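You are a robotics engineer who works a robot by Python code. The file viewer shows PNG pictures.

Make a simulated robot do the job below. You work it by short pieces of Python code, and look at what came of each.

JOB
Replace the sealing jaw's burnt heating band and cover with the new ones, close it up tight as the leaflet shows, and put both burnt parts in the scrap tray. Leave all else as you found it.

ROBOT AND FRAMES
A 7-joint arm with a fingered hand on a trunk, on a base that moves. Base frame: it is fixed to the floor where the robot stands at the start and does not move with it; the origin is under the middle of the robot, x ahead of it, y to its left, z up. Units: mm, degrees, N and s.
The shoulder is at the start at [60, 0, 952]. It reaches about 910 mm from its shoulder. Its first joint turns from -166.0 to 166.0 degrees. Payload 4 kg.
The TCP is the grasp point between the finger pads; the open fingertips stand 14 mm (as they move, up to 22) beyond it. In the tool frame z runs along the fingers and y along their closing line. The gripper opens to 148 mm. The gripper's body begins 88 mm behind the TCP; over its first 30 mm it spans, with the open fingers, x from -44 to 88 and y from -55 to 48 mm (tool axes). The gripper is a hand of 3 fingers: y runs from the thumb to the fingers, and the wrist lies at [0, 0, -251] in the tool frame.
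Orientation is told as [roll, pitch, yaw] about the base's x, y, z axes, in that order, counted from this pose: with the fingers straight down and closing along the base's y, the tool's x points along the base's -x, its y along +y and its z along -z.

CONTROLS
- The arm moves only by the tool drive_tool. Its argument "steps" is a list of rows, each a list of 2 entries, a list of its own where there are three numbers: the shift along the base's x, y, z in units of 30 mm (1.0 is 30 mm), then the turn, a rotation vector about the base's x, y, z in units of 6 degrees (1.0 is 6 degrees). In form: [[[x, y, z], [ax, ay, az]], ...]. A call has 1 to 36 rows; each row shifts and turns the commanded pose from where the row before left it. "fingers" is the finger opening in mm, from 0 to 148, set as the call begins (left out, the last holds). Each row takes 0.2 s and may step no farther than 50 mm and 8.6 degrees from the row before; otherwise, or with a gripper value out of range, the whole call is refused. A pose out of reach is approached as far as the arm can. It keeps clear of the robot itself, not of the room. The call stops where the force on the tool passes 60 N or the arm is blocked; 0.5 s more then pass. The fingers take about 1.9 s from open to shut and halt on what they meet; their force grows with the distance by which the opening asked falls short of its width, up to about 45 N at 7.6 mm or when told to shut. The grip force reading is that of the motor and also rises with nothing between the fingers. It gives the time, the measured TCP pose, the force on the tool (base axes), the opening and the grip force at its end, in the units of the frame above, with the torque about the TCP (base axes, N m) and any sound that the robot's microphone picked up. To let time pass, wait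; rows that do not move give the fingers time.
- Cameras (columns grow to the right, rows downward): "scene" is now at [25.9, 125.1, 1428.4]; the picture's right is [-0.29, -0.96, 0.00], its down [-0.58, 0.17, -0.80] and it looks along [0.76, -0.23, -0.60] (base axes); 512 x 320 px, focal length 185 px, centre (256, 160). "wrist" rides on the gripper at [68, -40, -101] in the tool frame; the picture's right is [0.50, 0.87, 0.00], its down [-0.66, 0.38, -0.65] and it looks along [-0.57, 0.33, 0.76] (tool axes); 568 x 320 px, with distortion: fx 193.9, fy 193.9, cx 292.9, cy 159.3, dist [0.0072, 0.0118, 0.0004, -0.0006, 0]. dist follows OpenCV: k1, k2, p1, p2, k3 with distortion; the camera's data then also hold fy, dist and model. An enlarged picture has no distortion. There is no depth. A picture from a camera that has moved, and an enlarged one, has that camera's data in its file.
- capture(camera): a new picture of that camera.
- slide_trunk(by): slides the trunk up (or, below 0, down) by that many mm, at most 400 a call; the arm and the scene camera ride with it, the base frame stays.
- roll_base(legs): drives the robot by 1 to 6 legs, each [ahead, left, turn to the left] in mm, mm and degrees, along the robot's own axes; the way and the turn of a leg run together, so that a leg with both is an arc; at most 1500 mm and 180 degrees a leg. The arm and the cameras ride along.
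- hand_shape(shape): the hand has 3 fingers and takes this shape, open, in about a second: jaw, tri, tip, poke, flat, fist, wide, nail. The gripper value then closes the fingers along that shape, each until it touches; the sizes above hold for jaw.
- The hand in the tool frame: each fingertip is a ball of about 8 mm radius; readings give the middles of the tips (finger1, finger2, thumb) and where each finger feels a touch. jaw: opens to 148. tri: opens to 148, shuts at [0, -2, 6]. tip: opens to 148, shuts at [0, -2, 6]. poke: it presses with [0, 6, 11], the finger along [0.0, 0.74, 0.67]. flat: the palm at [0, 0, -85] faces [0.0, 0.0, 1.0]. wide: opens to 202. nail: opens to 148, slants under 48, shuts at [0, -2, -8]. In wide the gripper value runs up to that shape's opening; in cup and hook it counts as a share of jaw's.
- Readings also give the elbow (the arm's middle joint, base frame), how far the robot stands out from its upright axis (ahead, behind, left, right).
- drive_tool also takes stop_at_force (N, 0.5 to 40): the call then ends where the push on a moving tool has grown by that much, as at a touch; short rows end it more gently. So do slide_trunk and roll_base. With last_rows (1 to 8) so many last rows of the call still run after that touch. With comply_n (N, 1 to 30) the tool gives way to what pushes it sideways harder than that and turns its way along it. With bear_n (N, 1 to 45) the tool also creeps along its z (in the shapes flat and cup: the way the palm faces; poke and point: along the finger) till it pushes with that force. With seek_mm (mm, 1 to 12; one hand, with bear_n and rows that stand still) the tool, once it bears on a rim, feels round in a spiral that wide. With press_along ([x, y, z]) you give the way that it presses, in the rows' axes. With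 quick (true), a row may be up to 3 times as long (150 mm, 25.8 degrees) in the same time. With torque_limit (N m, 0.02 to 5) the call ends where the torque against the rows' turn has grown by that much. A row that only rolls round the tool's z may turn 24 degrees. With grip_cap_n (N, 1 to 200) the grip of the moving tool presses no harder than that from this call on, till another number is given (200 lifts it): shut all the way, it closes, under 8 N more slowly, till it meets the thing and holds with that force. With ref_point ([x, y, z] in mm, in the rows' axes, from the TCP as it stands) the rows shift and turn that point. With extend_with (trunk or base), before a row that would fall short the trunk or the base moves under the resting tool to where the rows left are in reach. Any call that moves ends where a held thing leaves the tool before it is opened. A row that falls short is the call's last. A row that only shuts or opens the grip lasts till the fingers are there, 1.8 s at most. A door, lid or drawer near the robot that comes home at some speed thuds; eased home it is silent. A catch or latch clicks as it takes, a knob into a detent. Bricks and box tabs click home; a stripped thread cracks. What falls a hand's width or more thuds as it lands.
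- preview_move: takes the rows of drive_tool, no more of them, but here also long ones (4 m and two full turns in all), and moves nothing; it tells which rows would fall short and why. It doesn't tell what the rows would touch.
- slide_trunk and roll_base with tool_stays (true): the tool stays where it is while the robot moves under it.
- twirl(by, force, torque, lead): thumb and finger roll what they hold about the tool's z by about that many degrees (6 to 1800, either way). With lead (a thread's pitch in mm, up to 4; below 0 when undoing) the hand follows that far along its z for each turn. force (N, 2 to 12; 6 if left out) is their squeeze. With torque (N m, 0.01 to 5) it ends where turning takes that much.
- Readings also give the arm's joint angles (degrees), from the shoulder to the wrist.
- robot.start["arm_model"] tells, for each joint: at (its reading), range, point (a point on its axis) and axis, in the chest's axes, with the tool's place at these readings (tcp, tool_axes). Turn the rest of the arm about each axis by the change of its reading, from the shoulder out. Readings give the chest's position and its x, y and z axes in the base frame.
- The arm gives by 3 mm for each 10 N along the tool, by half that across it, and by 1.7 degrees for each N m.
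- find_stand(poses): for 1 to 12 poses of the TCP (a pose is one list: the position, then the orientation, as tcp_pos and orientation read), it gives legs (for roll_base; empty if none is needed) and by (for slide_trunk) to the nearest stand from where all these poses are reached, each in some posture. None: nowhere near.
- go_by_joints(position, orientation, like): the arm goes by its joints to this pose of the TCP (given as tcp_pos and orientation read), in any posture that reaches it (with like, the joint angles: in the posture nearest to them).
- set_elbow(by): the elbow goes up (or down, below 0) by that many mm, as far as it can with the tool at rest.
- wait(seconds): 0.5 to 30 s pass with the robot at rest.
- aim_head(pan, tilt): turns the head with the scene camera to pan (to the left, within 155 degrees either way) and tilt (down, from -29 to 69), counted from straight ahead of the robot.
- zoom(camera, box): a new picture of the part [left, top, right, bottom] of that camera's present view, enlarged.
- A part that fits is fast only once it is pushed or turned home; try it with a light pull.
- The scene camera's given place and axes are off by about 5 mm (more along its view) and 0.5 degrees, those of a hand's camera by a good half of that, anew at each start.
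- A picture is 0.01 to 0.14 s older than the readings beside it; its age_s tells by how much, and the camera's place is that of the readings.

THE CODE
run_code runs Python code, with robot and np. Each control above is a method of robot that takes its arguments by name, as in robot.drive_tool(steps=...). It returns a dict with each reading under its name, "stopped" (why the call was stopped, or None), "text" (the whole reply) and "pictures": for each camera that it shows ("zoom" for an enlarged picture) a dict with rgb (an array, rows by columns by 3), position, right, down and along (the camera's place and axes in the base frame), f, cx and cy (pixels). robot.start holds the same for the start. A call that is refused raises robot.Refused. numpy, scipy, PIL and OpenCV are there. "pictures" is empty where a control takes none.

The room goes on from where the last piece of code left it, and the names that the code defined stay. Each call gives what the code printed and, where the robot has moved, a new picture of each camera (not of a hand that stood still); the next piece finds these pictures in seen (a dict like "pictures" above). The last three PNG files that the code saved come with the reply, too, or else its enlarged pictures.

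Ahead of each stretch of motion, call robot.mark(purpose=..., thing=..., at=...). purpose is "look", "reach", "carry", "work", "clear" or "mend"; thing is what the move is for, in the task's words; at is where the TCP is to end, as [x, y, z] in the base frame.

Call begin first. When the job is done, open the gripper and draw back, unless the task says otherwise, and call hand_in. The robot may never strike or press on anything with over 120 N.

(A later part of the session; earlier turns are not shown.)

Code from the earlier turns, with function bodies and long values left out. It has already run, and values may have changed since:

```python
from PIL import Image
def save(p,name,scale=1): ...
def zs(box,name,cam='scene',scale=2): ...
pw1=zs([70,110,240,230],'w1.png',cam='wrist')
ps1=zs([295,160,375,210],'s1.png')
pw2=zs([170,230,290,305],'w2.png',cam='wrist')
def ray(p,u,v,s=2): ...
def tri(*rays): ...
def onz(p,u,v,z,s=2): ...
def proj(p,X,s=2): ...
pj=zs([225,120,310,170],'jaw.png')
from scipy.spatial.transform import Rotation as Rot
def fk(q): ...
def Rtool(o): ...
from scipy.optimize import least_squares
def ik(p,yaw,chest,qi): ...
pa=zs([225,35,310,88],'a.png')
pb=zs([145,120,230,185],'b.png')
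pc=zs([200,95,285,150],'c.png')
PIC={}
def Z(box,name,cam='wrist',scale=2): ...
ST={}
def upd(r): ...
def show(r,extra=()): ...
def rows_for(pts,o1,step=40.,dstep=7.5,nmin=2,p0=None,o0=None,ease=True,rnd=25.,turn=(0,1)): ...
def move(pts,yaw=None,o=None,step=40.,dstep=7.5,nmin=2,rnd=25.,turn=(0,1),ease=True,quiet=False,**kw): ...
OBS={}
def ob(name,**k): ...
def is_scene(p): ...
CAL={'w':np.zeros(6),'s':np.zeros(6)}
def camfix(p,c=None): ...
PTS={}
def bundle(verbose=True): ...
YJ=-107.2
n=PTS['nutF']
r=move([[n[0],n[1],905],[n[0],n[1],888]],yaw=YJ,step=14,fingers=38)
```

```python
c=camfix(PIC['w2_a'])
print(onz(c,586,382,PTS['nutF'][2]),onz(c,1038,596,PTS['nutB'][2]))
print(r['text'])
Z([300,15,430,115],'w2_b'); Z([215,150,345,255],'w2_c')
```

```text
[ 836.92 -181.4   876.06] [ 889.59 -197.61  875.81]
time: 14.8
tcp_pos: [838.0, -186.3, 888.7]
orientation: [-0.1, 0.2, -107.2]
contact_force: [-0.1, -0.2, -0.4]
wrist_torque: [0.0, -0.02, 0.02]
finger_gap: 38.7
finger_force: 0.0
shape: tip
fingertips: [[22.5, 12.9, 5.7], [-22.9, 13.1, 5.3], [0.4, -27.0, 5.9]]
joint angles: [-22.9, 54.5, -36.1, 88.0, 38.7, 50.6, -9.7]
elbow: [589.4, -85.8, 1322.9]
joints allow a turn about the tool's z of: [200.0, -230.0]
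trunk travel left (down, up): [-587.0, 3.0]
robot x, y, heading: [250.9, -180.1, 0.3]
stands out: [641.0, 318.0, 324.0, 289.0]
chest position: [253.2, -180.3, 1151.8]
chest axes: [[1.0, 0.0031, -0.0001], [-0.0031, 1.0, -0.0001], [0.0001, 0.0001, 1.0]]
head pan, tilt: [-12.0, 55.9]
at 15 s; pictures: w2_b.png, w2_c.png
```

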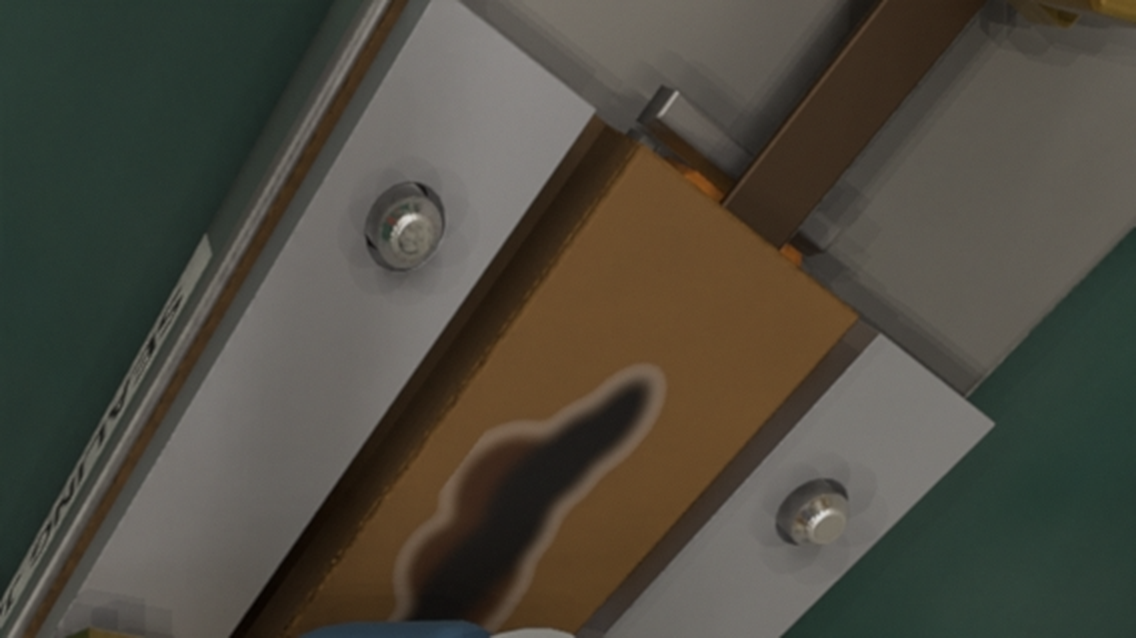

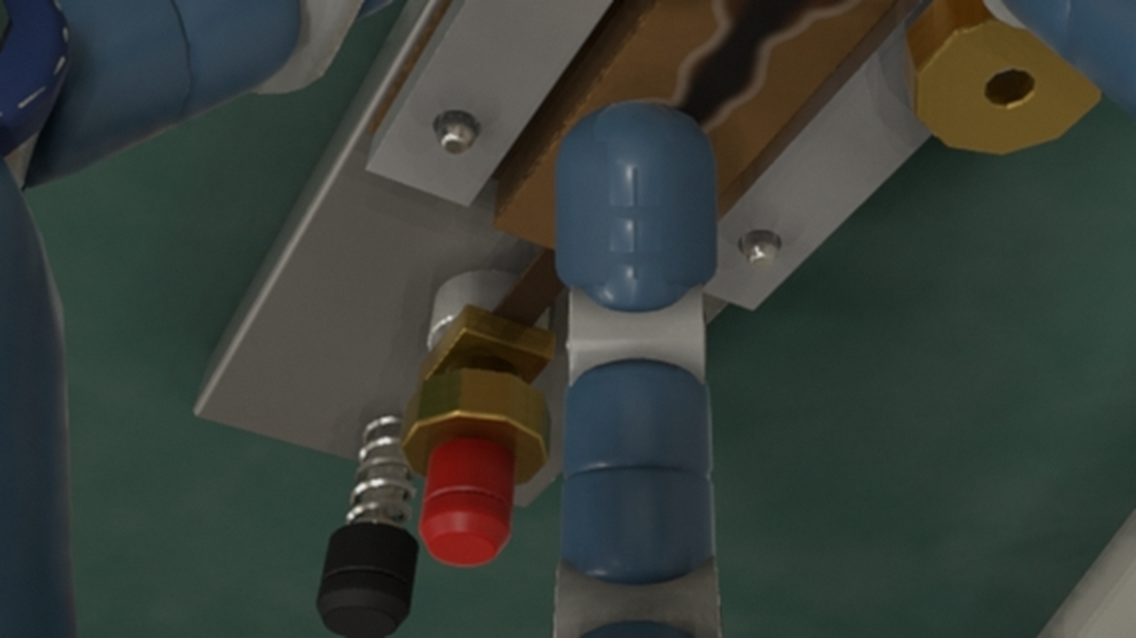

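```python
ob('nutF',w2_a=(586,382)); ob('nutB',w2_a=(1038,596),w2_c=(1010,88))
ob('pinFL',w2_b=(412,239)); ob('pinBL',w2_b=(827,526)); ob('pinFR',w2_c=(455,143)); ob('pinBR',w2_c=(761,257))
ob('baseFR',w2_c=(196,412)); ob('baseBR',w2_c=(523,507)); ob('barB_Lout',w2_b=(995,424)); ob('barB_Rout',w2_c=(754,310)); ob('barF_Rout',w2_c=(367,169))
ob('hat_BL',w2_b=(858,319)); ob('hat_FL',w2_b=(638,141)); ob('hat_FR',w2_c=(496,226)); ob('capR',w2_c=(466,549))
ob('barF_Lin',w1_b=(503,167),w2_b=(596,110)); ob('barB_Lin',w1_b=(761,370),w2_b=(880,334)); ob('barF_Rin',w1_c=(496,168),w2_c=(470,206))
for k in ('hat_BR','hat_FR'): del OBS[k]['s_jaw']
DST={}
def bundle(verbose=True,sp=1.0,sr=0.15):
    names=[n for n in OBS if len(OBS[n])>=2]
    X0=np.array([PTS[n] if n in PTS else tri(*[ray(camfix(PIC[k]),*uv) for k,uv in OBS[n].items()])[0] for n in names])
    used={k for n in names for k in OBS[n]}
    stops={}
    for k,p in PIC.items():
        if k in used: stops.setdefault(tuple(np.round(p['position'],1)),[]).append(k)
    sid={k:i for i,ks in enumerate(stops.values()) for k in ks}; ns=len(stops)
    def f(x,det=False):
        cw,cs=x[:6],x[6:12]; D=x[12:12+6*ns].reshape(ns,6); X=x[12+6*ns:].reshape(-1,3)
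        C={k:camfix(PIC[k],(cs if is_scene(PIC[k]) else cw)+D[sid[k]]) for k in used}
        res=[];lab=[]
        for n,Xi in zip(names,X):
            for k,uv in OBS[n].items():
                res+=list((proj(C[k],Xi)-np.array(uv)-0.5)/1.2); lab.append((n,k))
        if det: return np.array(res).reshape(-1,2)*1.2,lab
        return np.r_[res,cw[:3]/3,cw[3:]/0.3,cs[:3]/5,cs[3:]/0.5,(D[:,:3]/sp).ravel(),(D[:,3:]/sr).ravel()]
    s=least_squares(f,np.r_[CAL['w'],CAL['s'],np.zeros(6*ns),X0.ravel()],loss='soft_l1',x_scale='jac',max_nfev=25)
    CAL['w']=s.x[:6];CAL['s']=s.x[6:12]
    for n,Xi in zip(names,s.x[12+6*ns:].reshape(-1,3)): PTS[n]=Xi
    e,lab=f(s.x,True)
    cov=np.linalg.inv(s.jac.T@s.jac); sd=np.sqrt(np.diag(cov))
    print('cal',CAL,'sd',sd[:6],'rms',np.sqrt((e**2).mean()))
    D=s.x[12:12+6*ns].reshape(ns,6)
    for ks,d in zip(stops.values(),D):
        p=PIC[ks[0]]; R=np.stack([p['right'],p['down'],p['along']],1); print(ks[0],R@d[:3],R@d[3:])
        for k in ks: DST[k]=d
    print([(l,np.round(x,1).tolist()) for l,x in zip(lab,e) if np.abs(x).max()>3])
    if verbose:
        for i,n in enumerate(names): print(n,PTS[n],sd[12+6*ns+3*i:15+6*ns+3*i])
bundle()
```

```text
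cal {'w': array([ 0.18, -0.49, -1.17, -0.01, -0.1 ,  0.31]), 's': array([ 0.14,  1.57, -3.52, -0.37,  0.07, -0.  ])} sd [1.41 2.04 2.22 0.1  0.15 0.16] rms 0.7682626848871008
s_jaw [0.03 0.15 0.01] [ 0.04  0.01 -0.02]
w0_jaw [ 0.01 -0.05 -0.34] [-0.01  0.   -0.02]
w1_a [ 0.16  0.62 -0.14] [0.01 0.07 0.01]
s_cov [-0.14  0.07 -0.  ] [ 0.02  0.01 -0.02]
pw1 [ 0.01 -0.07 -0.03] [ 0.03  0.05 -0.03]
ps1 [-0.26 -0.09 -0.  ] [-0.    0.02  0.02]
pa [ 0.22 -0.1  -0.06] [-0.05 -0.01  0.03]
w2_a [-0.   -0.64  0.66] [-0.05 -0.06 -0.02]
[(('hat_FL', 'pw2'), [1.5, -4.0])]
nutF [ 837.43 -183.11  875.97] [1.26 1.28 2.95]
nutB [ 890.67 -199.63  875.82] [1.39 1.32 2.98]
pinFL [ 854.23 -128.11  863.2 ] [1.41 1.43 3.01]
pinBL [ 908.18 -144.67  862.56] [1.57 1.46 3.06]
pinFR [ 820.31 -238.49  863.34] [1.13 1.17 2.96]
pinBR [ 873.74 -254.85  862.75] [1.25 1.22 2.98]
baseFR [ 775.78 -345.54  849.27] [0.93 0.95 2.99]
baseBR [ 850.11 -369.09  849.63] [1.15 1.07 2.99]
baseFL [878.04 -14.46 849.19] [1.83 1.78 3.1 ]
baseFRbot [ 776.6  -346.99  834.61] [1.27 0.98 2.98]
barF_Lout [ 850.47 -110.26  859.99] [1.44 1.48 3.02]
barB_Lout [ 921.23 -131.97  859.26] [1.79 1.52 3.24]
barB_Rout [ 877.86 -273.04  859.47] [1.25 1.32 3.06]
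barF_Rout [ 807.37 -251.12  859.64] [1.09 1.19 3.02]
hat_BL [ 899.12 -125.47  862.53] [1.56 1.49 3.04]
hat_FL [ 871.76 -116.88  861.67] [1.5  1.49 3.05]
hat_FR [ 829.19 -256.89  862.52] [1.13 1.89 3.33]
capL [896.91 -88.47 897.72] [1.78 1.65 3.03]
capR [ 832.6  -293.9   898.63] [1.09 1.08 2.91]
plFL [ 417.8  -281.41  838.72] [1.21 1.19 2.88]
plBL [ 566.19 -266.24  839.1 ] [1.07 1.05 2.91]
plFR [ 438.45 -488.54  839.49] [1.18 1.04 3.02]
plBR [ 586.98 -473.94  839.65] [0.92 0.91 3.01]
peg0 [ 544.48 -298.13  844.92] [1.01 0.98 2.9 ]
peg1 [ 549.15 -347.97  844.85] [0.96 0.92 2.92]
peg2 [ 554.52 -397.32  844.8 ] [0.93 0.89 2.95]
peg3 [ 559.45 -447.1   844.8 ] [0.93 0.89 2.98]
peg4 [ 494.74 -303.31  844.52] [1.1  1.05 2.91]
peg5 [ 499.85 -352.85  844.79] [1.04 0.95 2.92]
peg6 [ 504.73 -402.19  844.79] [1.   0.93 2.95]
peg7 [ 509.69 -451.64  845.15] [0.99 0.92 2.98]
covH1 [ 834.22 -505.03  836.06] [1.05 1.4  3.06]
covH2 [ 777.06 -512.91  836.2 ] [0.94 1.27 3.06]
covH3 [ 719.84 -521.08  836.1 ] [0.88 0.92 3.03]
covHat1 [ 852.09 -516.84  845.52] [1.1  1.47 3.06]
covHat2 [ 855.62 -544.69  846.72] [1.13 1.52 3.08]
barF_Lin [ 867.81 -115.54  858.76] [1.57 1.49 3.51]
barB_Lin [ 903.77 -126.73  859.77] [1.73 1.51 3.31]
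barF_Rin [ 824.45 -256.17  859.7 ] [1.12 1.91 3.37]
at 15 s; pictures: none, as the robot has not moved
```

```python
n=PTS['nutF']
d=np.array([n[0]-838.0,n[1]+186.9,0])
rows=[[(np.array([d[0],d[1],-2.5])/30).tolist(),[0,0,0]]]+[[[0,0,-2.8/30],[0,0,0]]]*3+[[[0,0,0],[0,0,0]]]
r=upd(robot.drive_tool(steps=rows,stop_at_force=3)); show(r)
Z([235,85,345,170],'w3_a')
```

```text
time=15.9 | tcp_pos=[836.8, -181.2, 877.0] | orientation=[-0.1, 0.2, -107.2] | contact_force=[0.0, -0.7, -0.3] | wrist_torque=[0.02, -0.02, 0.01] | finger_gap=38.7 | finger_force=0.0 | fingertips=[[22.5, 12.9, 5.7], [-22.9, 13.1, 5.3], [0.4, -27.0, 5.9]] | stopped=None
    joint angles: [-23.0, 55.6, -35.4, 88.1, 39.2, 49.4, -9.6]
    joints allow a turn about the tool's z of: [200.0, -230.0]
at 16 s; pictures: scene, wrist, w3_a.png
```

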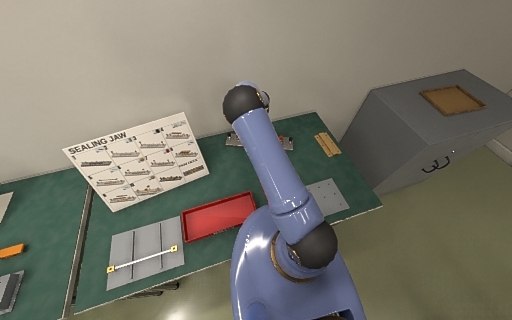

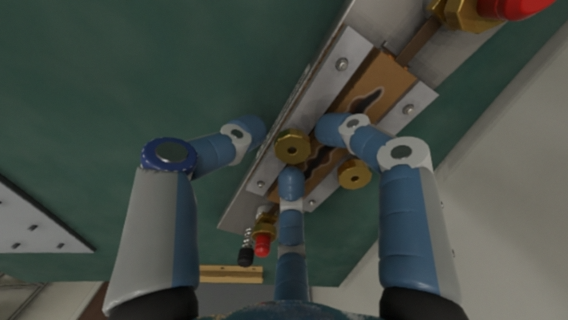

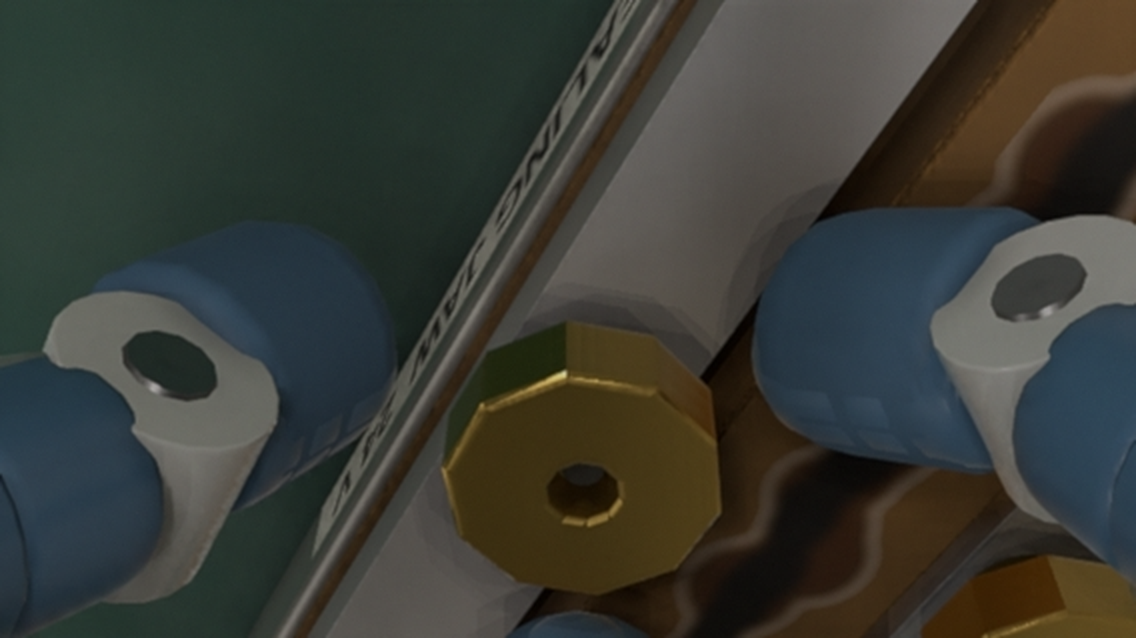

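```python
c=camfix(PIC['w3_a'])
x=onz(c,585,494,PTS['nutF'][2]); print(x,x-ST['p'])
def tips_world(r=None):
    r=r or ST['r']; R=Rtool(r['orientation']); return np.array(r['tcp_pos'])+np.array(r['fingertips'])@R.T
T=tips_world(); print(T,T.mean(0),[proj(c,t) for t in T])
pts=[(567,370),(660,390),(717,443),(721,513),(674,571),(594,593),(515,581),(459,534),(443,470),(481,404)]
X=np.array([onz(c,u,v,PTS['nutF'][2]-0.7) for u,v in pts]); print(X.mean(0),np.linalg.norm(X-X.mean(0),axis=1))
print(proj(c,X[0]-[0,0,8]),proj(c,X[0]-[0,0,9]))
X=np.array([onz(c,u,v,PTS['nutF'][2]) for u,v in [(547,490),(625,490)]]); print(np.linalg.norm(X[0]-X[1]))
```

```text
[ 837.62 -183.43  875.97] [ 0.82 -2.23 -1.03]
[[ 855.77 -163.5   871.36]
 [ 842.54 -206.93  871.6 ]
 [ 811.12 -172.81  871.15]] [ 836.48 -181.08  871.37] [array([841.68, 318.18]), array([582.39, 650.87]), array([309.45, 311.24])]
[ 837.48 -183.6   875.27] [13.03 12.77 12.98 12.95 13.   12.57 12.77 12.64 12.77 12.94]
[567.8  320.33] [567.9  314.44]
7.028160468738049
at 16 s; pictures: none, as the robot has not moved
```

```python
Z0=[[0,0,0],[0,0,0]]
def sh(d,a=(0,0,0)): return [(np.array(d,float)/30).tolist(),(np.array(a,float)/6).tolist()]
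def drive(rows,quiet=False,**kw):
    r=upd(robot.drive_tool(steps=rows,**kw))
    if not quiet: show(r)
    return r
robot.mark(purpose='reach',thing='front clamp nut',at=[837.5,-183.4,877])
r=drive([sh([0.7,-2.4,0]),Z0,Z0],fingers=20,grip_cap_n=8)
print(tips_world(),tips_world().mean(0))
Z([235,85,345,170],'w4_a')
```

```text
time=17.7 | tcp_pos=[837.6, -184.4, 877.2] | orientation=[-0.1, 0.1, -107.1] | contact_force=[-1.1, 1.8, 0.0] | wrist_torque=[0.03, 0.02, 0.01] | finger_gap=25.1 | finger_force=7.7 | fingertips=[[16.6, 8.8, 6.3], [-14.4, 9.2, 3.6], [0.5, -18.8, 4.9]] | stopped=None
    mean force: [-0.16, 1.2, -0.08]
    touch: [[11.7, 7.4, 5.6], [-7.6, 5.8, 4.9], [1.4, -15.3, 5.4]]
    joint angles: [-22.5, 55.6, -35.3, 87.8, 39.1, 49.5, -9.8]
    joints allow a turn about the tool's z of: [200.0, -230.0]
[[ 850.88 -171.11  870.91]
 [ 842.15 -200.86  873.56]
 [ 819.77 -178.38  872.33]] [ 837.6  -183.45  872.27]
at 18 s; pictures: scene, wrist, w4_a.png
```

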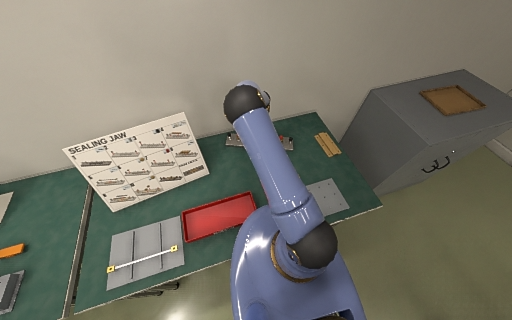

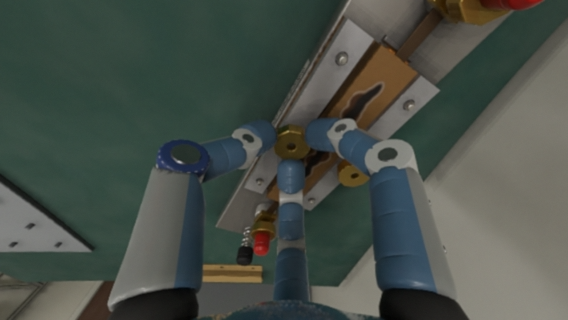

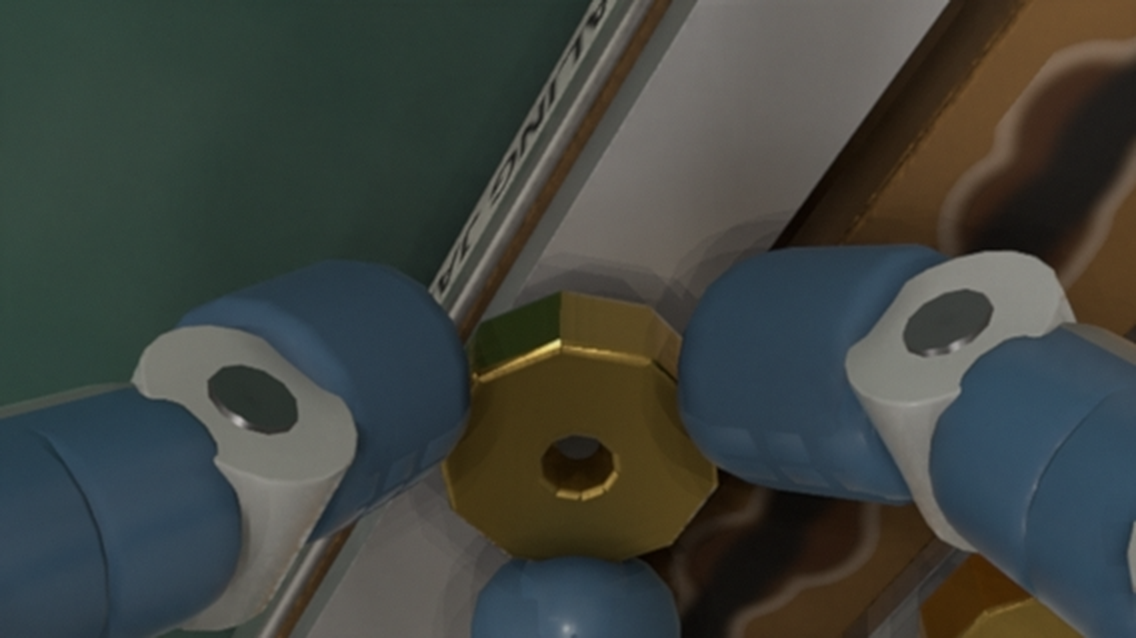

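```python
robot.mark(purpose='work',thing='front clamp nut (undo)',at=[837.5,-183.4,878])
r=upd(robot.twirl(by=-360,force=8,lead=-1.0)); show(r)
Z([235,85,345,170],'w5_a')
```

```text
time=43.5 | tcp_pos=[839.2, -182.3, 887.5] | orientation=[0.1, 0.0, -64.2] | contact_force=[1.6, 0.1, 0.3] | wrist_torque=[0.04, -0.06, -0.02] | finger_gap=5.6 | finger_force=8.3 | fingertips=[[11.5, 5.6, 7.4], [-12.0, 6.7, 7.3], [0.4, -10.2, 5.9]] | stopped=the grip shut on nothing
    mean force: [1.47, 0.46, 0.52]
    touch: [[11.0, 4.8, 16.2], [-12.1, 4.2, 16.0], [-5.8, -12.9, 14.9]]
    joint angles: [-4.8, 48.7, -7.6, 88.1, 8.3, 43.7, -31.8]
    fingers rolled: -222.0
    strokes: 3
    stopped: the grip shut on nothing
at 44 s; pictures: scene, wrist, w5_a.png
```

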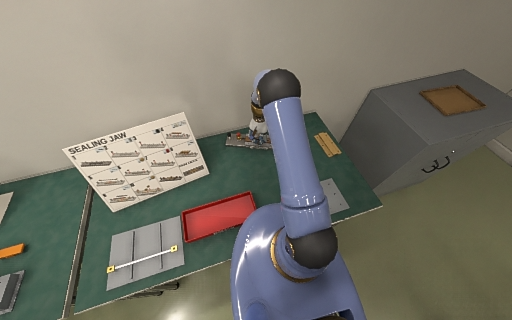

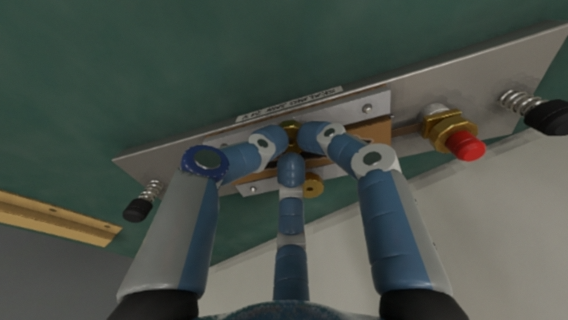

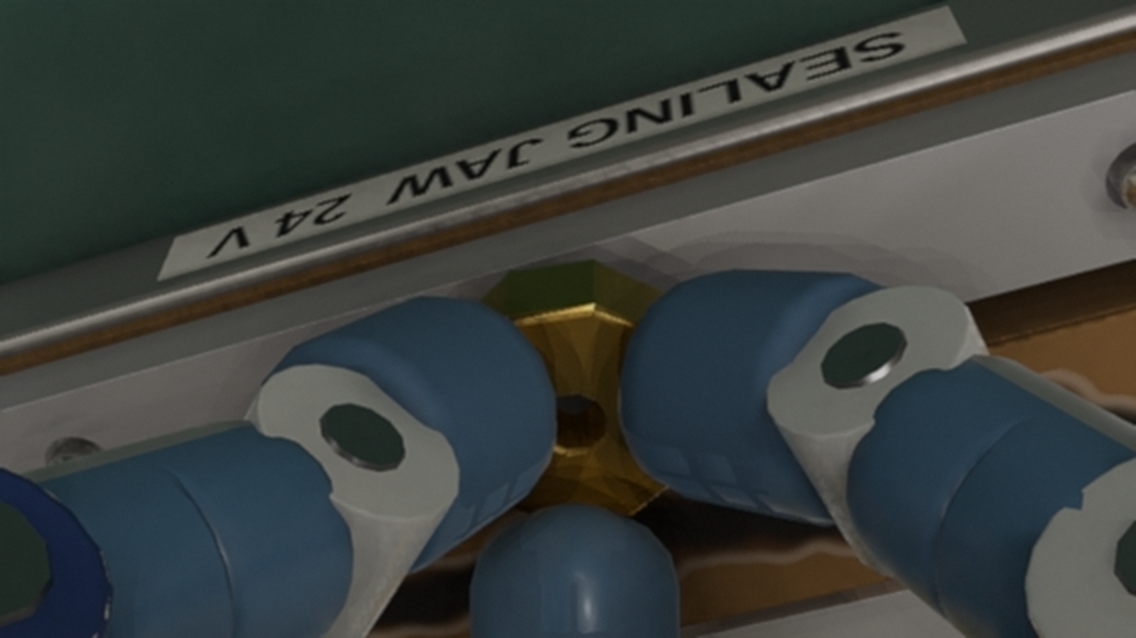

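```python
from PIL import ImageDraw
def circ(p,X,rad,n=48):
    o=np.array(p['position']); d=X-o; L=np.linalg.norm(d); d/=L
    a=np.cross(d,[0.3,0.5,0.8]); a/=np.linalg.norm(a); b=np.cross(d,a); s=rad/L
    return [tuple(proj(p,o+100*(np.sqrt(1-s*s)*d+s*(np.cos(t)*a+np.sin(t)*b)))) for t in np.linspace(0,2*np.pi,n)]
def img(p,s=2):
    im=Image.fromarray(np.array(p['rgb']).astype(np.uint8)); return im.resize((im.width*s,im.height*s),Image.LANCZOS)
# tool z expressed in the camera's axes
zc=np.array([0,-0.6549,0.7557])
POSE={'w3_a':([836.8,-181.2,877.0],[-0.1,0.2,-107.2],[[22.5,12.9,5.7],[-22.9,13.1,5.3],[0.4,-27.0,5.9]]),
      'w5_a':(r['tcp_pos'],r['orientation'],r['fingertips'])}
for k in POSE:
    im=img(PIC[k]); d=ImageDraw.Draw(im)
    T=np.array(POSE[k][0])+np.array(POSE[k][2])@Rtool(POSE[k][1]).T
    for dz,col in ((0,'red'),(4.3,'yellow')):
        c=camfix(PIC[k],CAL['w']+np.r_[zc*dz,0,0,0])
        for t in T: d.line(circ(c,t,8),fill=col)
    im.save('o_'+k+'.png')
Z([150,170,450,320],'w5_wall')
```

```text
at 44 s; pictures: o_w3_a.png, o_w5_a.png, w5_wall.png
```

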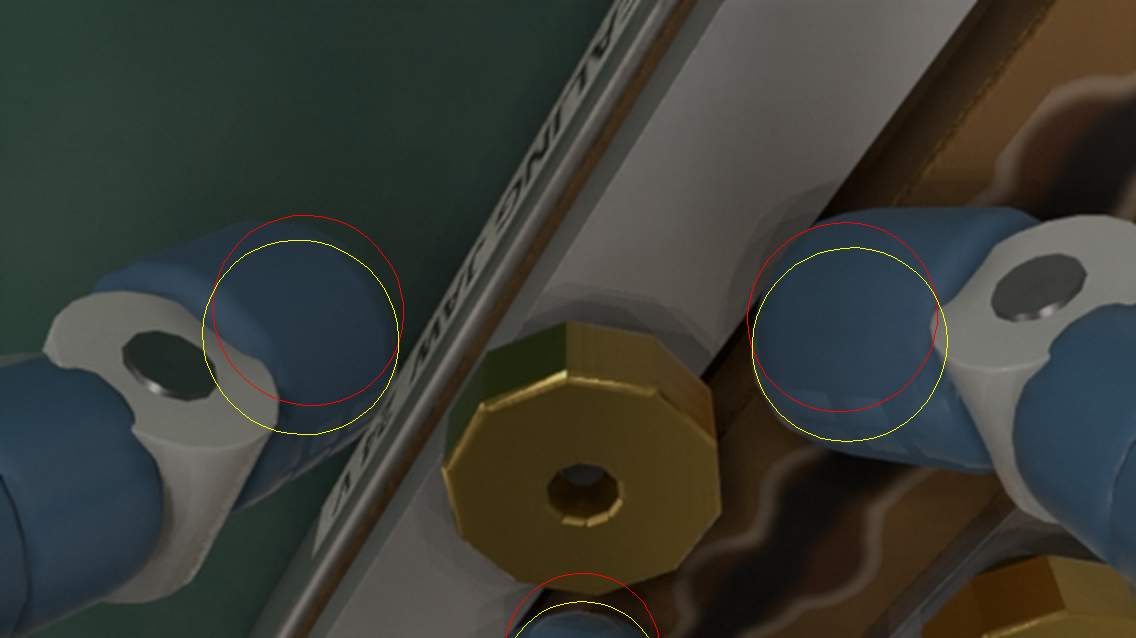

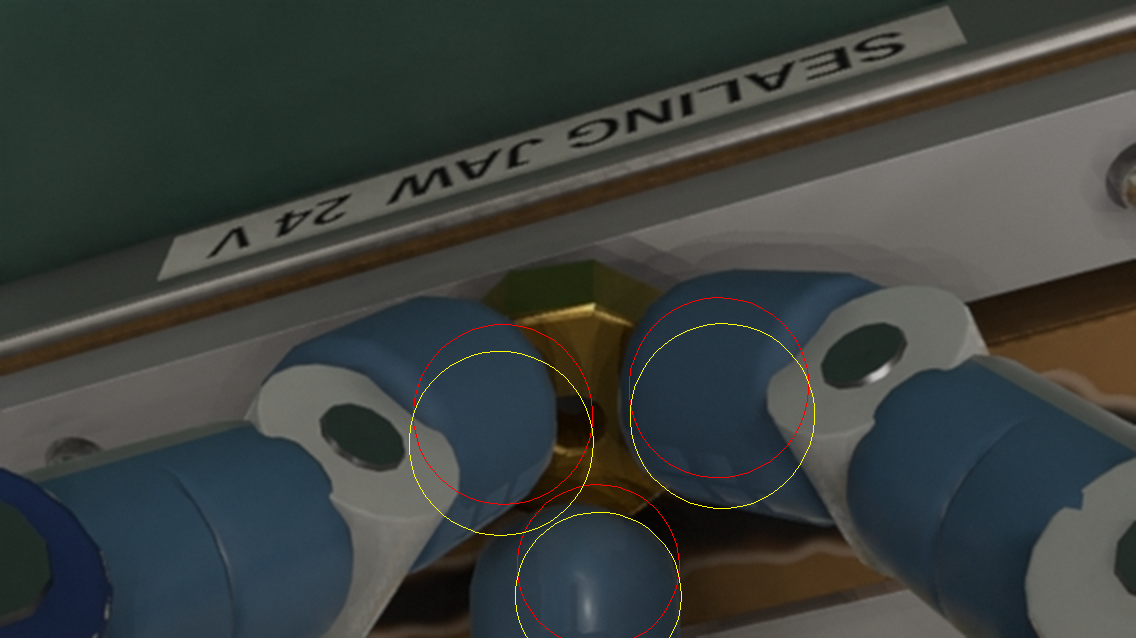

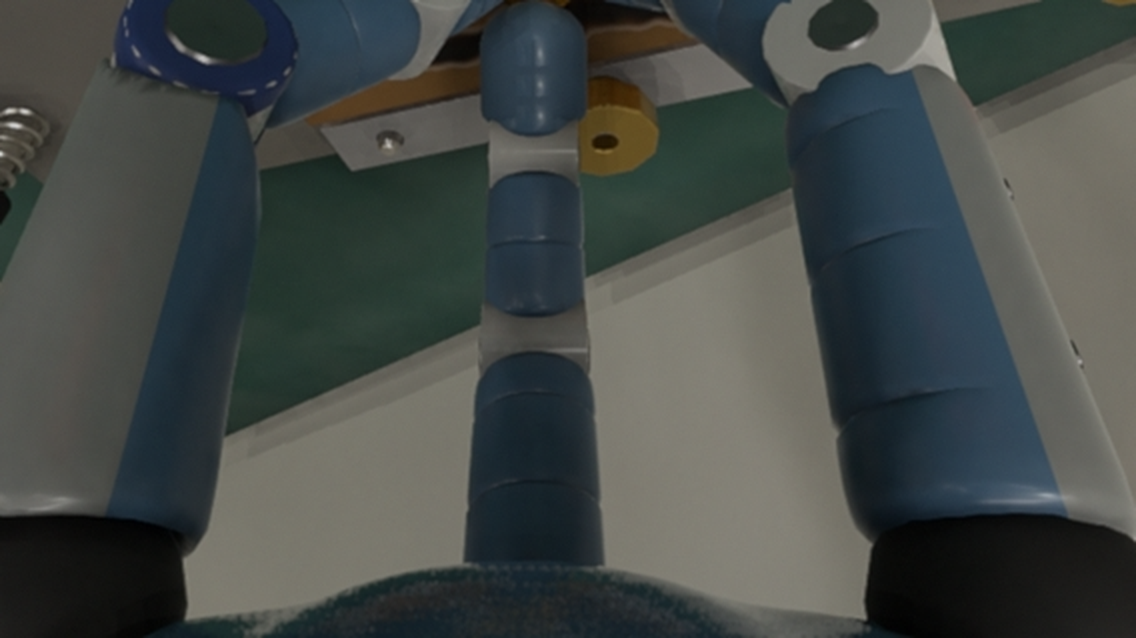

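```python
ob('nutB',w5_wall=(605,143)); ob('pinBR',w5_wall=(389,147)); ob('barB_Rout',w5_wall=(352,171))
Z([340,70,540,185],'w5_b')
Z([100,110,280,230],'w5_c')
c=camfix(PIC['w5_wall'],CAL['w']+np.r_[zc*4.3,0,0,0])
E=[onz(c,u,v,830) for u,v in [(227,436),(588,277),(790,186),(980,105)]]; print(E)
print(onz(c,605,143,871.5))
```

```text
[array([1022.27, -509.6 ,  830.  ]), array([ 998.31, -270.42,  830.  ]), array([ 988.58, -183.53,  830.  ]), array([ 983.6 , -120.62,  830.  ])]
[ 890.04 -200.27  871.5 ]
at 44 s; pictures: w5_b.png, w5_c.png
```

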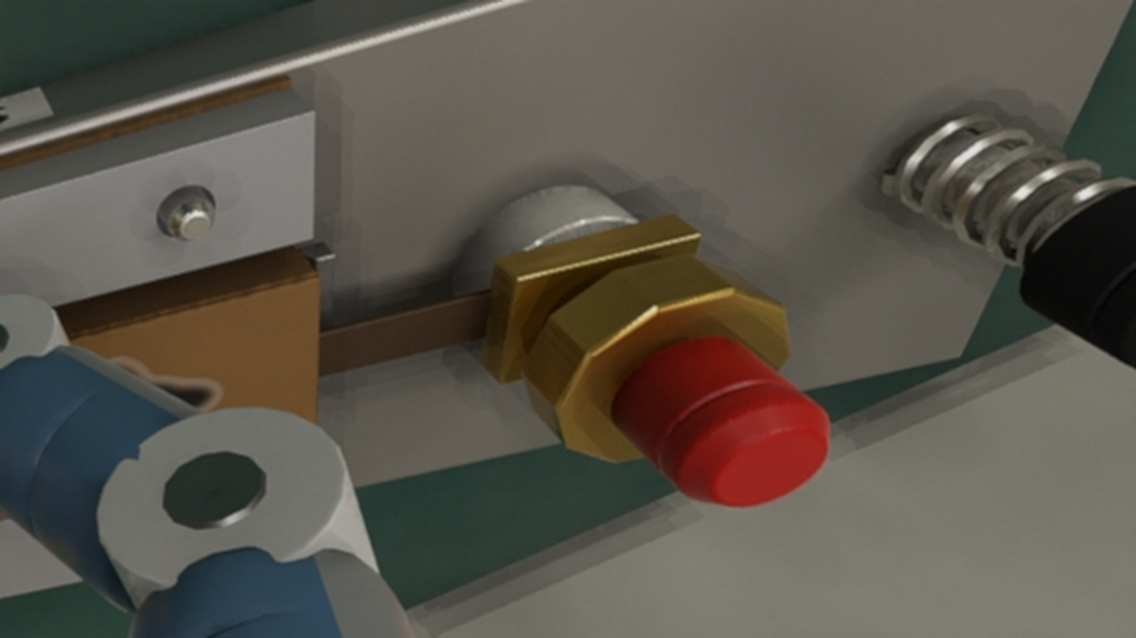

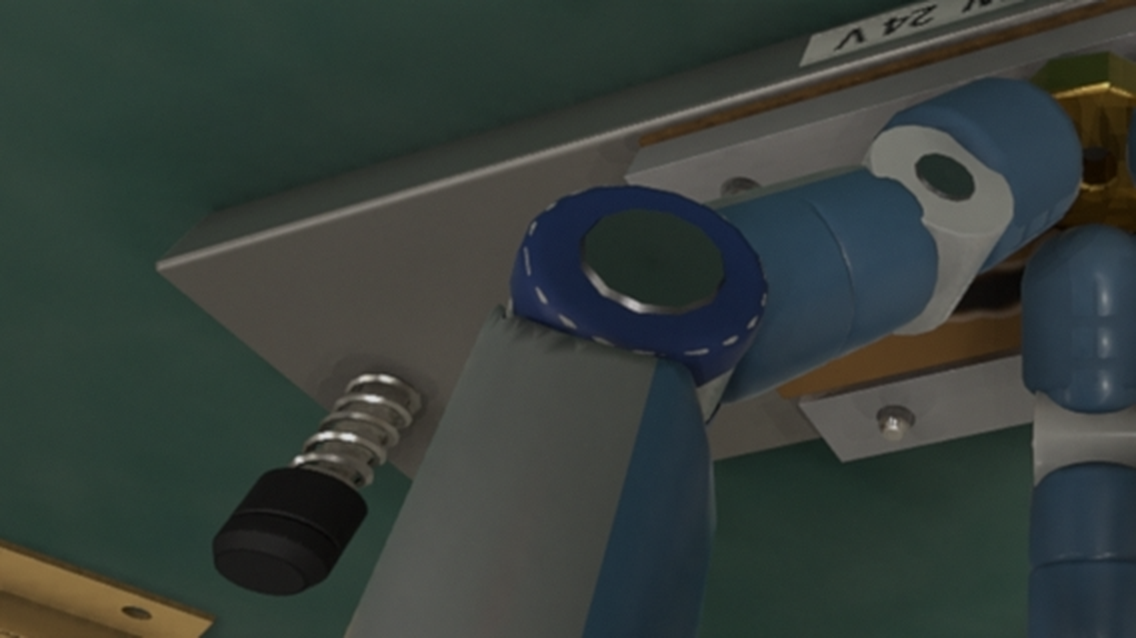

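```python
ob('pinFL',w5_b=(194,223)); ob('barF_Lout',w5_b=(313,111)); ob('barF_Lin',w5_b=(313,240)); ob('capL',w5_b=(761,468)); ob('hat_FL',w5_b=(319,274))
ob('baseFR',w5_c=(158,265)); ob('barF_Rout',w5_c=(626,177)); ob('pinBR',w5_c=(893,432)); ob('barB_Rout',w5_c=(841,461)); ob('covH3',w5_c=(136,613))
ob('barB_Rin',w5_c=(799,400),w5_wall=(319,128)); ob('baseFRbot',w5_c=(215,210))
ZPRI=[3.8]
import inspect
def bundle(verbose=True,sp=1.0,sr=0.15):
    names=[n for n in OBS if len(OBS[n])>=2]
    X0=np.array([PTS[n] if n in PTS else tri(*[ray(camfix(PIC[k]),*uv) for k,uv in OBS[n].items()])[0] for n in names])
    used={k for n in names for k in OBS[n]}
    stops={}
    for k,p in PIC.items():
        if k in used: stops.setdefault(tuple(np.round(p['position'],1)),[]).append(k)
    sid={k:i for i,ks in enumerate(stops.values()) for k in ks}; ns=len(stops)
    idx={}
    for i,n in enumerate(names):
        for k,uv in OBS[n].items(): idx.setdefault(k,[]).append((i,uv,n))
    I={k:np.array([a[0] for a in v]) for k,v in idx.items()}; UV={k:np.array([a[1] for a in v],float) for k,v in idx.items()}
    def f(x,det=False):
        cw,cs=x[:6],x[6:12]; D=x[12:12+6*ns].reshape(ns,6); X=x[12+6*ns:].reshape(-1,3)
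        res=[];lab=[]
        for k in idx:
            c=camfix(PIC[k],(cs if is_scene(PIC[k]) else cw)+D[sid[k]]); q=X[I[k]]-c['position']; zz=q@c['along']
            res.append(np.stack([(q@c['right']/zz*c['f']+c['cx'])*2,(q@c['down']/zz*c['f']+c['cy'])*2],1)-UV[k]-0.5)
            if det: lab+=[(a[2],k) for a in idx[k]]
        res=np.concatenate(res)
        if det: return res,lab
        return np.r_[res.ravel()/1.2,cw[:3]/3,cw[3:]/0.3,cs[:3]/5,cs[3:]/0.5,(D[:,:3]/sp).ravel(),(D[:,3:]/sr).ravel(),(zc@cw[:3]-ZPRI[0])/0.1]
    s=least_squares(f,np.r_[CAL['w'],CAL['s'],np.zeros(6*ns),X0.ravel()],loss='soft_l1',x_scale='jac',max_nfev=40)
    CAL['w']=s.x[:6];CAL['s']=s.x[6:12]
    for n,Xi in zip(names,s.x[12+6*ns:].reshape(-1,3)): PTS[n]=Xi
    e,lab=f(s.x,True)
    cov=np.linalg.inv(s.jac.T@s.jac); sd=np.sqrt(np.diag(cov))
    print('cal',CAL,'sd',sd[:6],'rms',np.sqrt((e**2).mean()))
    D=s.x[12:12+6*ns].reshape(ns,6)
    for ks,d in zip(stops.values(),D):
        p=PIC[ks[0]]; R=np.stack([p['right'],p['down'],p['along']],1); print(ks[0],R@d[:3],R@d[3:])
        for k in ks: DST[k]=d
    print([(l,np.round(x,1).tolist()) for l,x in zip(lab,e) if np.abs(x).max()>3])
    if verbose:
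        for i,n in enumerate(names): print(n,PTS[n],end='; ')
        print()
def cam(k): return camfix(PIC[k],CAL['s' if is_scene(PIC[k]) else 'w']+DST.get(k,0))
bundle()
def online(c,u,v,xy):
    o,d=ray(c,u,v); t=(np.array(xy[:2])-o[:2])@d[:2]/(d[:2]@d[:2]); return o+t*d
DST['w5_a']=DST['w5_b']
print('nut top now',online(cam('w5_a'),577,425,PTS['nutF']))
print('stud top',online(cam('w1_a'),543,203,PTS['nutF']),online(cam('w2_a'),585,352,PTS['nutF']))
c=cam('w5_a'); v=onz(c,593,303,PTS['nutF'][2]-0.2); print('vertex',v-PTS['nutF'],np.degrees(np.arctan2(*(v-PTS['nutF'])[1::-1]))%36)
c=cam('w2_a'); v=onz(c,569,256,PTS['nutF'][2]-0.7); print('vertex0',v-PTS['nutF'],np.degrees(np.arctan2(*(v-PTS['nutF'])[1::-1]))%36)
```

```text
code28:33: RuntimeWarning: invalid value encountered in sqrt
  cov=np.linalg.inv(s.jac.T@s.jac); sd=np.sqrt(np.diag(cov))
cal {'w': array([ 0.18, -0.49, -1.17, -0.01, -0.1 ,  0.31]), 's': array([ 0.14,  1.58, -3.53, -0.37,  0.07, -0.  ])} sd [0.    nan  nan 0.11 0.11 0.13] rms 36.06074090648177
s_jaw [ 0.01  0.01 -0.03] [-0.  0.  0.]
w0_jaw [ 0.   -0.01 -0.02] [-0.  0. -0.]
w1_a [-0.02  0.09 -0.01] [ 0.01  0.   -0.  ]
s_cov [-0.02  0.   -0.02] [ 0.  0. -0.]
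pw1 [-0.01 -0.01 -0.03] [ 0.  0. -0.]
ps1 [-0.02  0.   -0.  ] [ 0.  0. -0.]
pa [ 0.01 -0.01  0.04] [-0. -0. -0.]
w2_a [ 0.2  -0.87  0.76] [-0.06 -0.02 -0.  ]
w5_wall [ 0. -0. -0.] [0. 0. 0.]
[(('hat_FL', 'pw2'), [1.1, -5.4]), (('nutF', 'w1_a'), [1.2, -4.9]), (('pinFR', 'w1_a'), [1.2, -5.6]), (('nutF', 'w2_a'), [-1.0, -3.5]), (('nutB', 'w5_wall'), [3.3, 0.0]), (('barB_Rin', 'w5_wall'), [0.9, 16.6]), (('pinFL', 'w1_b'), [1.8, -4.8]), (('pinBL', 'w1_b'), [2.3, -5.3]), (('barF_Lout', 'w1_b'), [0.8, -4.8]), (('barB_Lout', 'w1_b'), [1.4, -5.6]), (('hat_BL', 'w1_b'), [1.2, -5.1]), (('hat_FL', 'w1_b'), [-0.0, -6.9]), (('barF_Lin', 'w1_b'), [1.1, -5.7]), (('barB_Lin', 'w1_b'), [1.7, -6.4]), (('pinFL', 'w2_b'), [-1.3, -4.9]), (('hat_BL', 'w2_b'), [0.6, -3.2]), (('barF_Lin', 'w2_b'), [-0.1, -3.3]), (('pinFL', 'w5_b'), [8.6, -3.2]), (('barF_Lout', 'w5_b'), [13.9, -4.6]), (('hat_FL', 'w5_b'), [9.2, -3.4]), (('capL', 'w5_b'), [24.2, 2.7]), (('barF_Lin', 'w5_b'), [8.2, -7.5]), (('pinBR', 'w1_c'), [-0.3, -3.2]), (('baseFR', 'w5_c'), [-3.3, 2.1]), (('baseFRbot', 'w5_c'), [-5.7, 12.2]), (('covH3', 'w5_c'), [-593.0, -201.7]), (('barB_Rin', 'w5_c'), [-1.0, 25.3])]
nutF [ 837.43 -183.12  875.99]; nutB [ 890.67 -199.62  875.81]; pinFL [ 854.23 -128.13  863.21]; pinBL [ 908.18 -144.67  862.56]; pinFR [ 820.31 -238.51  863.38]; pinBR [ 873.74 -254.86  862.76]; baseFR [ 775.78 -345.53  849.25]; baseBR [ 850.11 -369.08  849.63]; baseFL [878.03 -14.46 849.21]; baseFRbot [ 776.64 -346.96  834.57]; barF_Lout [ 850.48 -110.36  860.01]; barB_Lout [ 921.23 -131.97  859.25]; barB_Rout [ 877.85 -273.05  859.47]; barF_Rout [ 807.37 -251.12  859.65]; hat_BL [ 899.12 -125.48  862.54]; hat_FL [ 871.76 -116.9   861.67]; hat_FR [ 829.19 -256.9   862.5 ]; capL [896.86 -88.5  897.68]; capR [ 832.6  -293.91  898.64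]; plFL [ 417.8  -281.41  838.74]; plBL [ 566.24 -266.25  839.08]; plFR [ 438.45 -488.54  839.5 ]; plBR [ 586.99 -473.94  839.65]; peg0 [ 544.51 -298.14  844.92]; peg1 [ 549.18 -347.98  844.85]; peg2 [ 554.54 -397.32  844.8 ]; peg3 [ 559.46 -447.1   844.8 ]; peg4 [ 494.76 -303.31  844.54]; peg5 [ 499.87 -352.86  844.79]; peg6 [ 504.75 -402.19  844.79]; peg7 [ 509.71 -451.64  845.14]; covH1 [ 834.22 -505.05  836.12]; covH2 [ 777.06 -512.93  836.24]; covH3 [ 719.86 -521.09  836.12]; covHat1 [ 852.09 -516.86  845.58]; covHat2 [ 855.62 -544.71  846.77]; barF_Lin [ 867.81 -115.57  858.76]; barB_Lin [ 903.77 -126.73  859.76]; barF_Rin [ 824.45 -256.18  859.68]; barB_Rin [ 771.56 -137.42  988.36]; 
nut top now [ 837.18 -183.47  876.98]
stud top [ 837.22 -183.15  873.08] [ 837.38 -183.13  871.31]
vertex [-9.65  7.92 -0.2 ] 32.638948763356694
vertex0 [-4.16 11.99 -0.7 ] 1.1466726991205718
at 44 s; pictures: none, as the robot has not moved
```

```python
del OBS['covH3']['w5_c']; del OBS['barB_Rin']; PTS.pop('barB_Rin'); del OBS['baseFRbot']['w5_c']
CAL['w'][:3]+=zc*4.36
for k in PTS: PTS[k][2]-=4.36
_ls=least_squares
def least_squares(f,x0,**k):
    k.pop('loss',None); return _ls(f,x0,**k)
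bundle()
DST['w5_a']=DST['w5_b']
print('nut top now',online(cam('w5_a'),577,425,PTS['nutF']))
print('stud top',online(cam('w1_a'),543,203,PTS['nutF']),online(cam('w2_a'),585,352,PTS['nutF']))
c=cam('w5_a'); v=onz(c,593,303,PTS['nutF'][2]-0.2); print('vertex',v-PTS['nutF'],np.degrees(np.arctan2(*(v-PTS['nutF'])[1::-1]))%36)
c=cam('w2_a'); v=onz(c,569,256,PTS['nutF'][2]-0.7); print('vertex0',v-PTS['nutF'],np.degrees(np.arctan2(*(v-PTS['nutF'])[1::-1]))%36)
```

```text
cal {'w': array([ 1.07, -3.59,  1.91,  0.04, -0.15,  0.3 ]), 's': array([-0.68,  4.1 , -1.97, -0.41,  0.09,  0.  ])} sd [1.14 0.8  0.69 0.09 0.13 0.13] rms 0.7722015231058967
s_jaw [ 0.22  0.12 -0.2 ] [ 0.02 -0.01 -0.03]
w0_jaw [ 0.08 -0.27 -0.44] [-0.02 -0.02 -0.05]
w1_a [ 0.23  0.56 -0.4 ] [-0.03  0.07 -0.02]
s_cov [-0.09  0.07  0.01] [ 0.02  0.   -0.  ]
pw1 [ 0.02 -0.02 -0.07] [ 0.03  0.06 -0.03]
ps1 [-0.65  0.03  0.02] [0.02 0.04 0.  ]
pa [ 0.29 -0.12 -0.11] [-0.06 -0.    0.04]
w2_a [ 0.04 -0.69  0.22] [-0.1  -0.07 -0.06]
w5_wall [-0.14  0.32  0.98] [0.08 0.07 0.08]
[]
nutF [ 838.11 -182.97  870.66]; nutB [ 891.53 -199.55  870.55]; pinFL [ 855.04 -127.75  857.82]; pinBL [ 909.22 -144.46  857.08]; pinFR [ 820.84 -238.56  858.02]; pinBR [ 874.43 -254.87  857.63]; baseFR [ 776.   -345.64  844.1 ]; baseBR [ 850.63 -369.29  844.46]; baseFL [879.   -13.85 843.5 ]; baseFRbot [ 776.73 -347.17  829.57]; barF_Lout [ 851.27 -109.9   854.33]; barB_Lout [ 922.15 -131.67  854.04]; barB_Rout [ 878.54 -273.2   854.17]; barF_Rout [ 807.89 -250.98  854.56]; hat_BL [ 900.14 -125.16  857.09]; hat_FL [ 872.49 -116.42  856.66]; hat_FR [ 829.73 -256.94  857.27]; capL [897.37 -88.21 892.22]; capR [ 833.13 -293.96  893.56]; plFL [ 417.34 -281.19  833.78]; plBL [ 565.8  -265.97  834.04]; plFR [ 437.79 -488.53  834.86]; plBR [ 586.65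 -474.1   834.7 ]; peg0 [ 544.13 -297.96  840.  ]; peg1 [ 548.83 -347.87  839.93]; peg2 [ 554.21 -397.32  839.93]; peg3 [ 559.08 -447.21  839.89]; peg4 [ 494.41 -303.2   839.58]; peg5 [ 499.39 -352.72  839.97]; peg6 [ 504.27 -402.15  839.96]; peg7 [ 509.22 -451.69  840.31]; covH1 [ 834.47 -505.39  830.96]; covH2 [ 777.18 -513.3   831.11]; covH3 [ 719.82 -521.49  831.07]; covHat1 [ 852.38 -517.22  840.43]; covHat2 [ 855.89 -545.14  841.62]; barF_Lin [ 868.31 -115.1   854.7 ]; barB_Lin [ 904.64 -126.39  854.61]; barF_Rin [ 824.98 -256.22  854.44]; 
nut top now [ 838.2  -182.83  871.44]
stud top [ 837.95 -182.99  866.58] [ 838.   -182.99  865.51]
vertex [-9.58  8.61 -0.2 ] 30.063635454758895
vertex0 [-4.28 12.32 -0.7 ] 1.1583586849937433
at 44 s; pictures: none, as the robot has not moved
```

```python
def roll_rows(ang,d=(0,0,0),mx=23.5):
    n=int(np.ceil(abs(ang)/mx))+1
    w=np.ones(n); w[0]=w[-1]=0.5; w/=w.sum()
    return [sh(np.array(d,float)*x,[0,0,ang*x]) for x in w]
robot.mark(purpose='mend',thing='front clamp nut (grip lower on its head)',at=[838,-183,872.5])
tg=np.array([838.0,-183.0,872.5]); d=tg-ST['p']
rows=[Z0,Z0]+roll_rows(-176,[d[0],d[1],0])+[sh([0,0,d[2]/4])]*4
try:
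    r=drive(rows,fingers=36)
except robot.Refused as e: print('refused',e)
Z([235,85,345,170],'w6_a')
```

```text
time=47.4 | tcp_pos=[837.6, -181.8, 873.0] | orientation=[0.2, 0.2, 119.8] | contact_force=[0.4, 0.1, 3.6] | wrist_torque=[0.04, -0.06, 0.0] | finger_gap=37.4 | finger_force=0.1 | fingertips=[[22.6, 13.3, 5.6], [-23.4, 12.8, 6.2], [-0.1, -26.0, 6.3]] | stopped=None
    touch: [-, -, [-1.3, -28.7, 15.0]]
    joint angles: [-28.0, 59.6, -43.9, 88.1, 48.3, 52.7, 118.1]
    joints allow a turn about the tool's z of: [60.0, -360.0]
at 47 s; pictures: scene, wrist, w6_a.png
```

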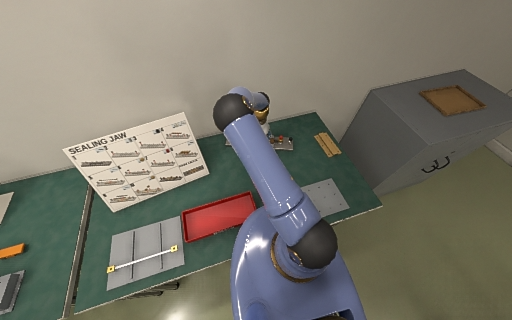

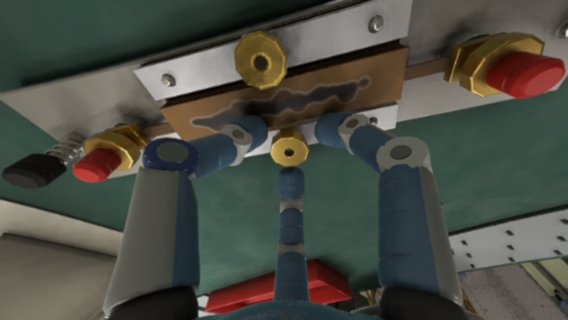

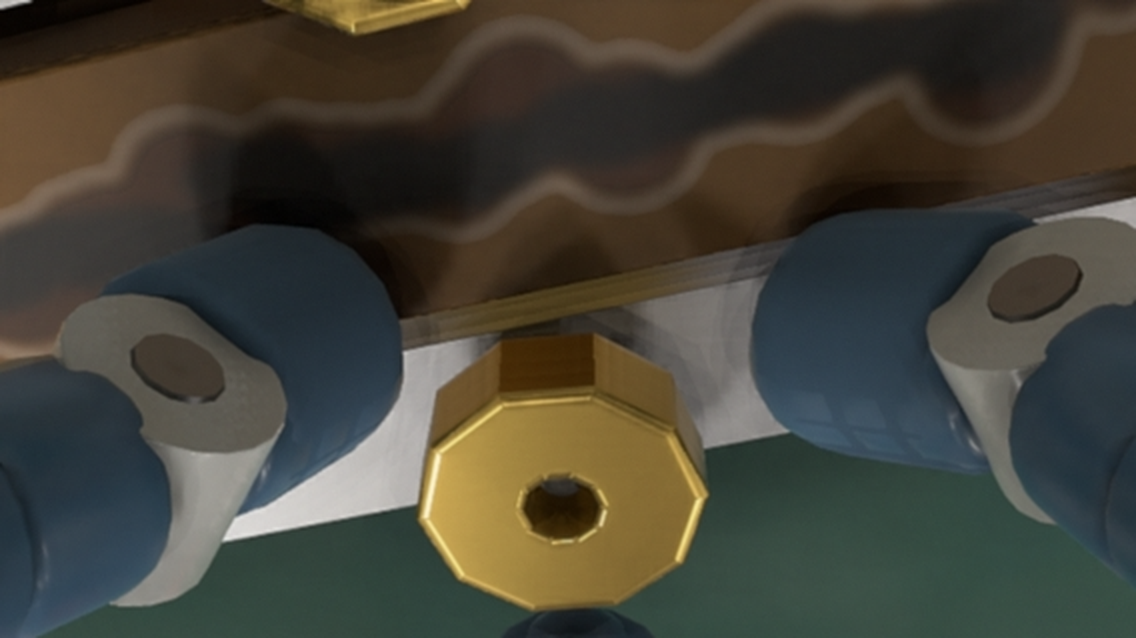

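```python
ob('nutB',w6_a=None); del OBS['nutB']['w6_a']
print(online(cam('w6_a'),563,508,PTS['nutF']))
robot.mark(purpose='work',thing='front clamp nut (undo)',at=[838,-183,875])
r=drive([sh([0.4,-0.9,1.0]),Z0,Z0],fingers=15,grip_cap_n=14)
r=drive(roll_rows(285,[0,0,1.0]))
Z([235,85,345,170],'w7_a')
```

```text
[ 838.86 -181.75  873.03]
time=48.5 | tcp_pos=[838.6, -183.6, 872.0] | orientation=[0.0, 0.1, 119.8] | contact_force=[0.0, 0.4, -0.3] | wrist_torque=[0.02, -0.04, 0.0] | finger_gap=25.9 | finger_force=14.1 | fingertips=[[13.7, 9.0, 3.8], [-13.8, 9.2, 3.4], [-0.3, -18.4, 4.9]] | stopped=None
    mean force: [0.5, 0.65, 0.37]
    touch: [[10.1, 5.4, 4.0], [-9.8, 6.0, 3.8], [0.6, -13.5, 6.1]]
    joint angles: [-27.9, 59.5, -43.8, 88.4, 48.5, 52.5, 117.9]
    joints allow a turn about the tool's z of: [60.0, -360.0]
time=51.7 | tcp_pos=[836.5, -181.7, 874.2] | orientation=[0.1, 0.3, 45.1] | contact_force=[-0.3, 4.3, -0.5] | wrist_torque=[0.02, -0.02, -0.04] | finger_gap=24.6 | finger_force=14.0 | fingertips=[[13.7, 9.0, 3.8], [-14.6, 8.6, 4.4], [-0.1, -18.1, 5.1]] | stopped=None
    touch: [[9.6, 5.7, 3.0], [-11.5, 5.4, 4.4], [-1.3, -13.4, 4.7]]
    joint angles: [12.4, 51.4, 18.0, 88.1, -20.7, 44.0, -120.6]
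    joints allow a turn about the tool's z of: [350.0, -70.0]
at 52 s; pictures: scene, wrist, w7_a.png
```

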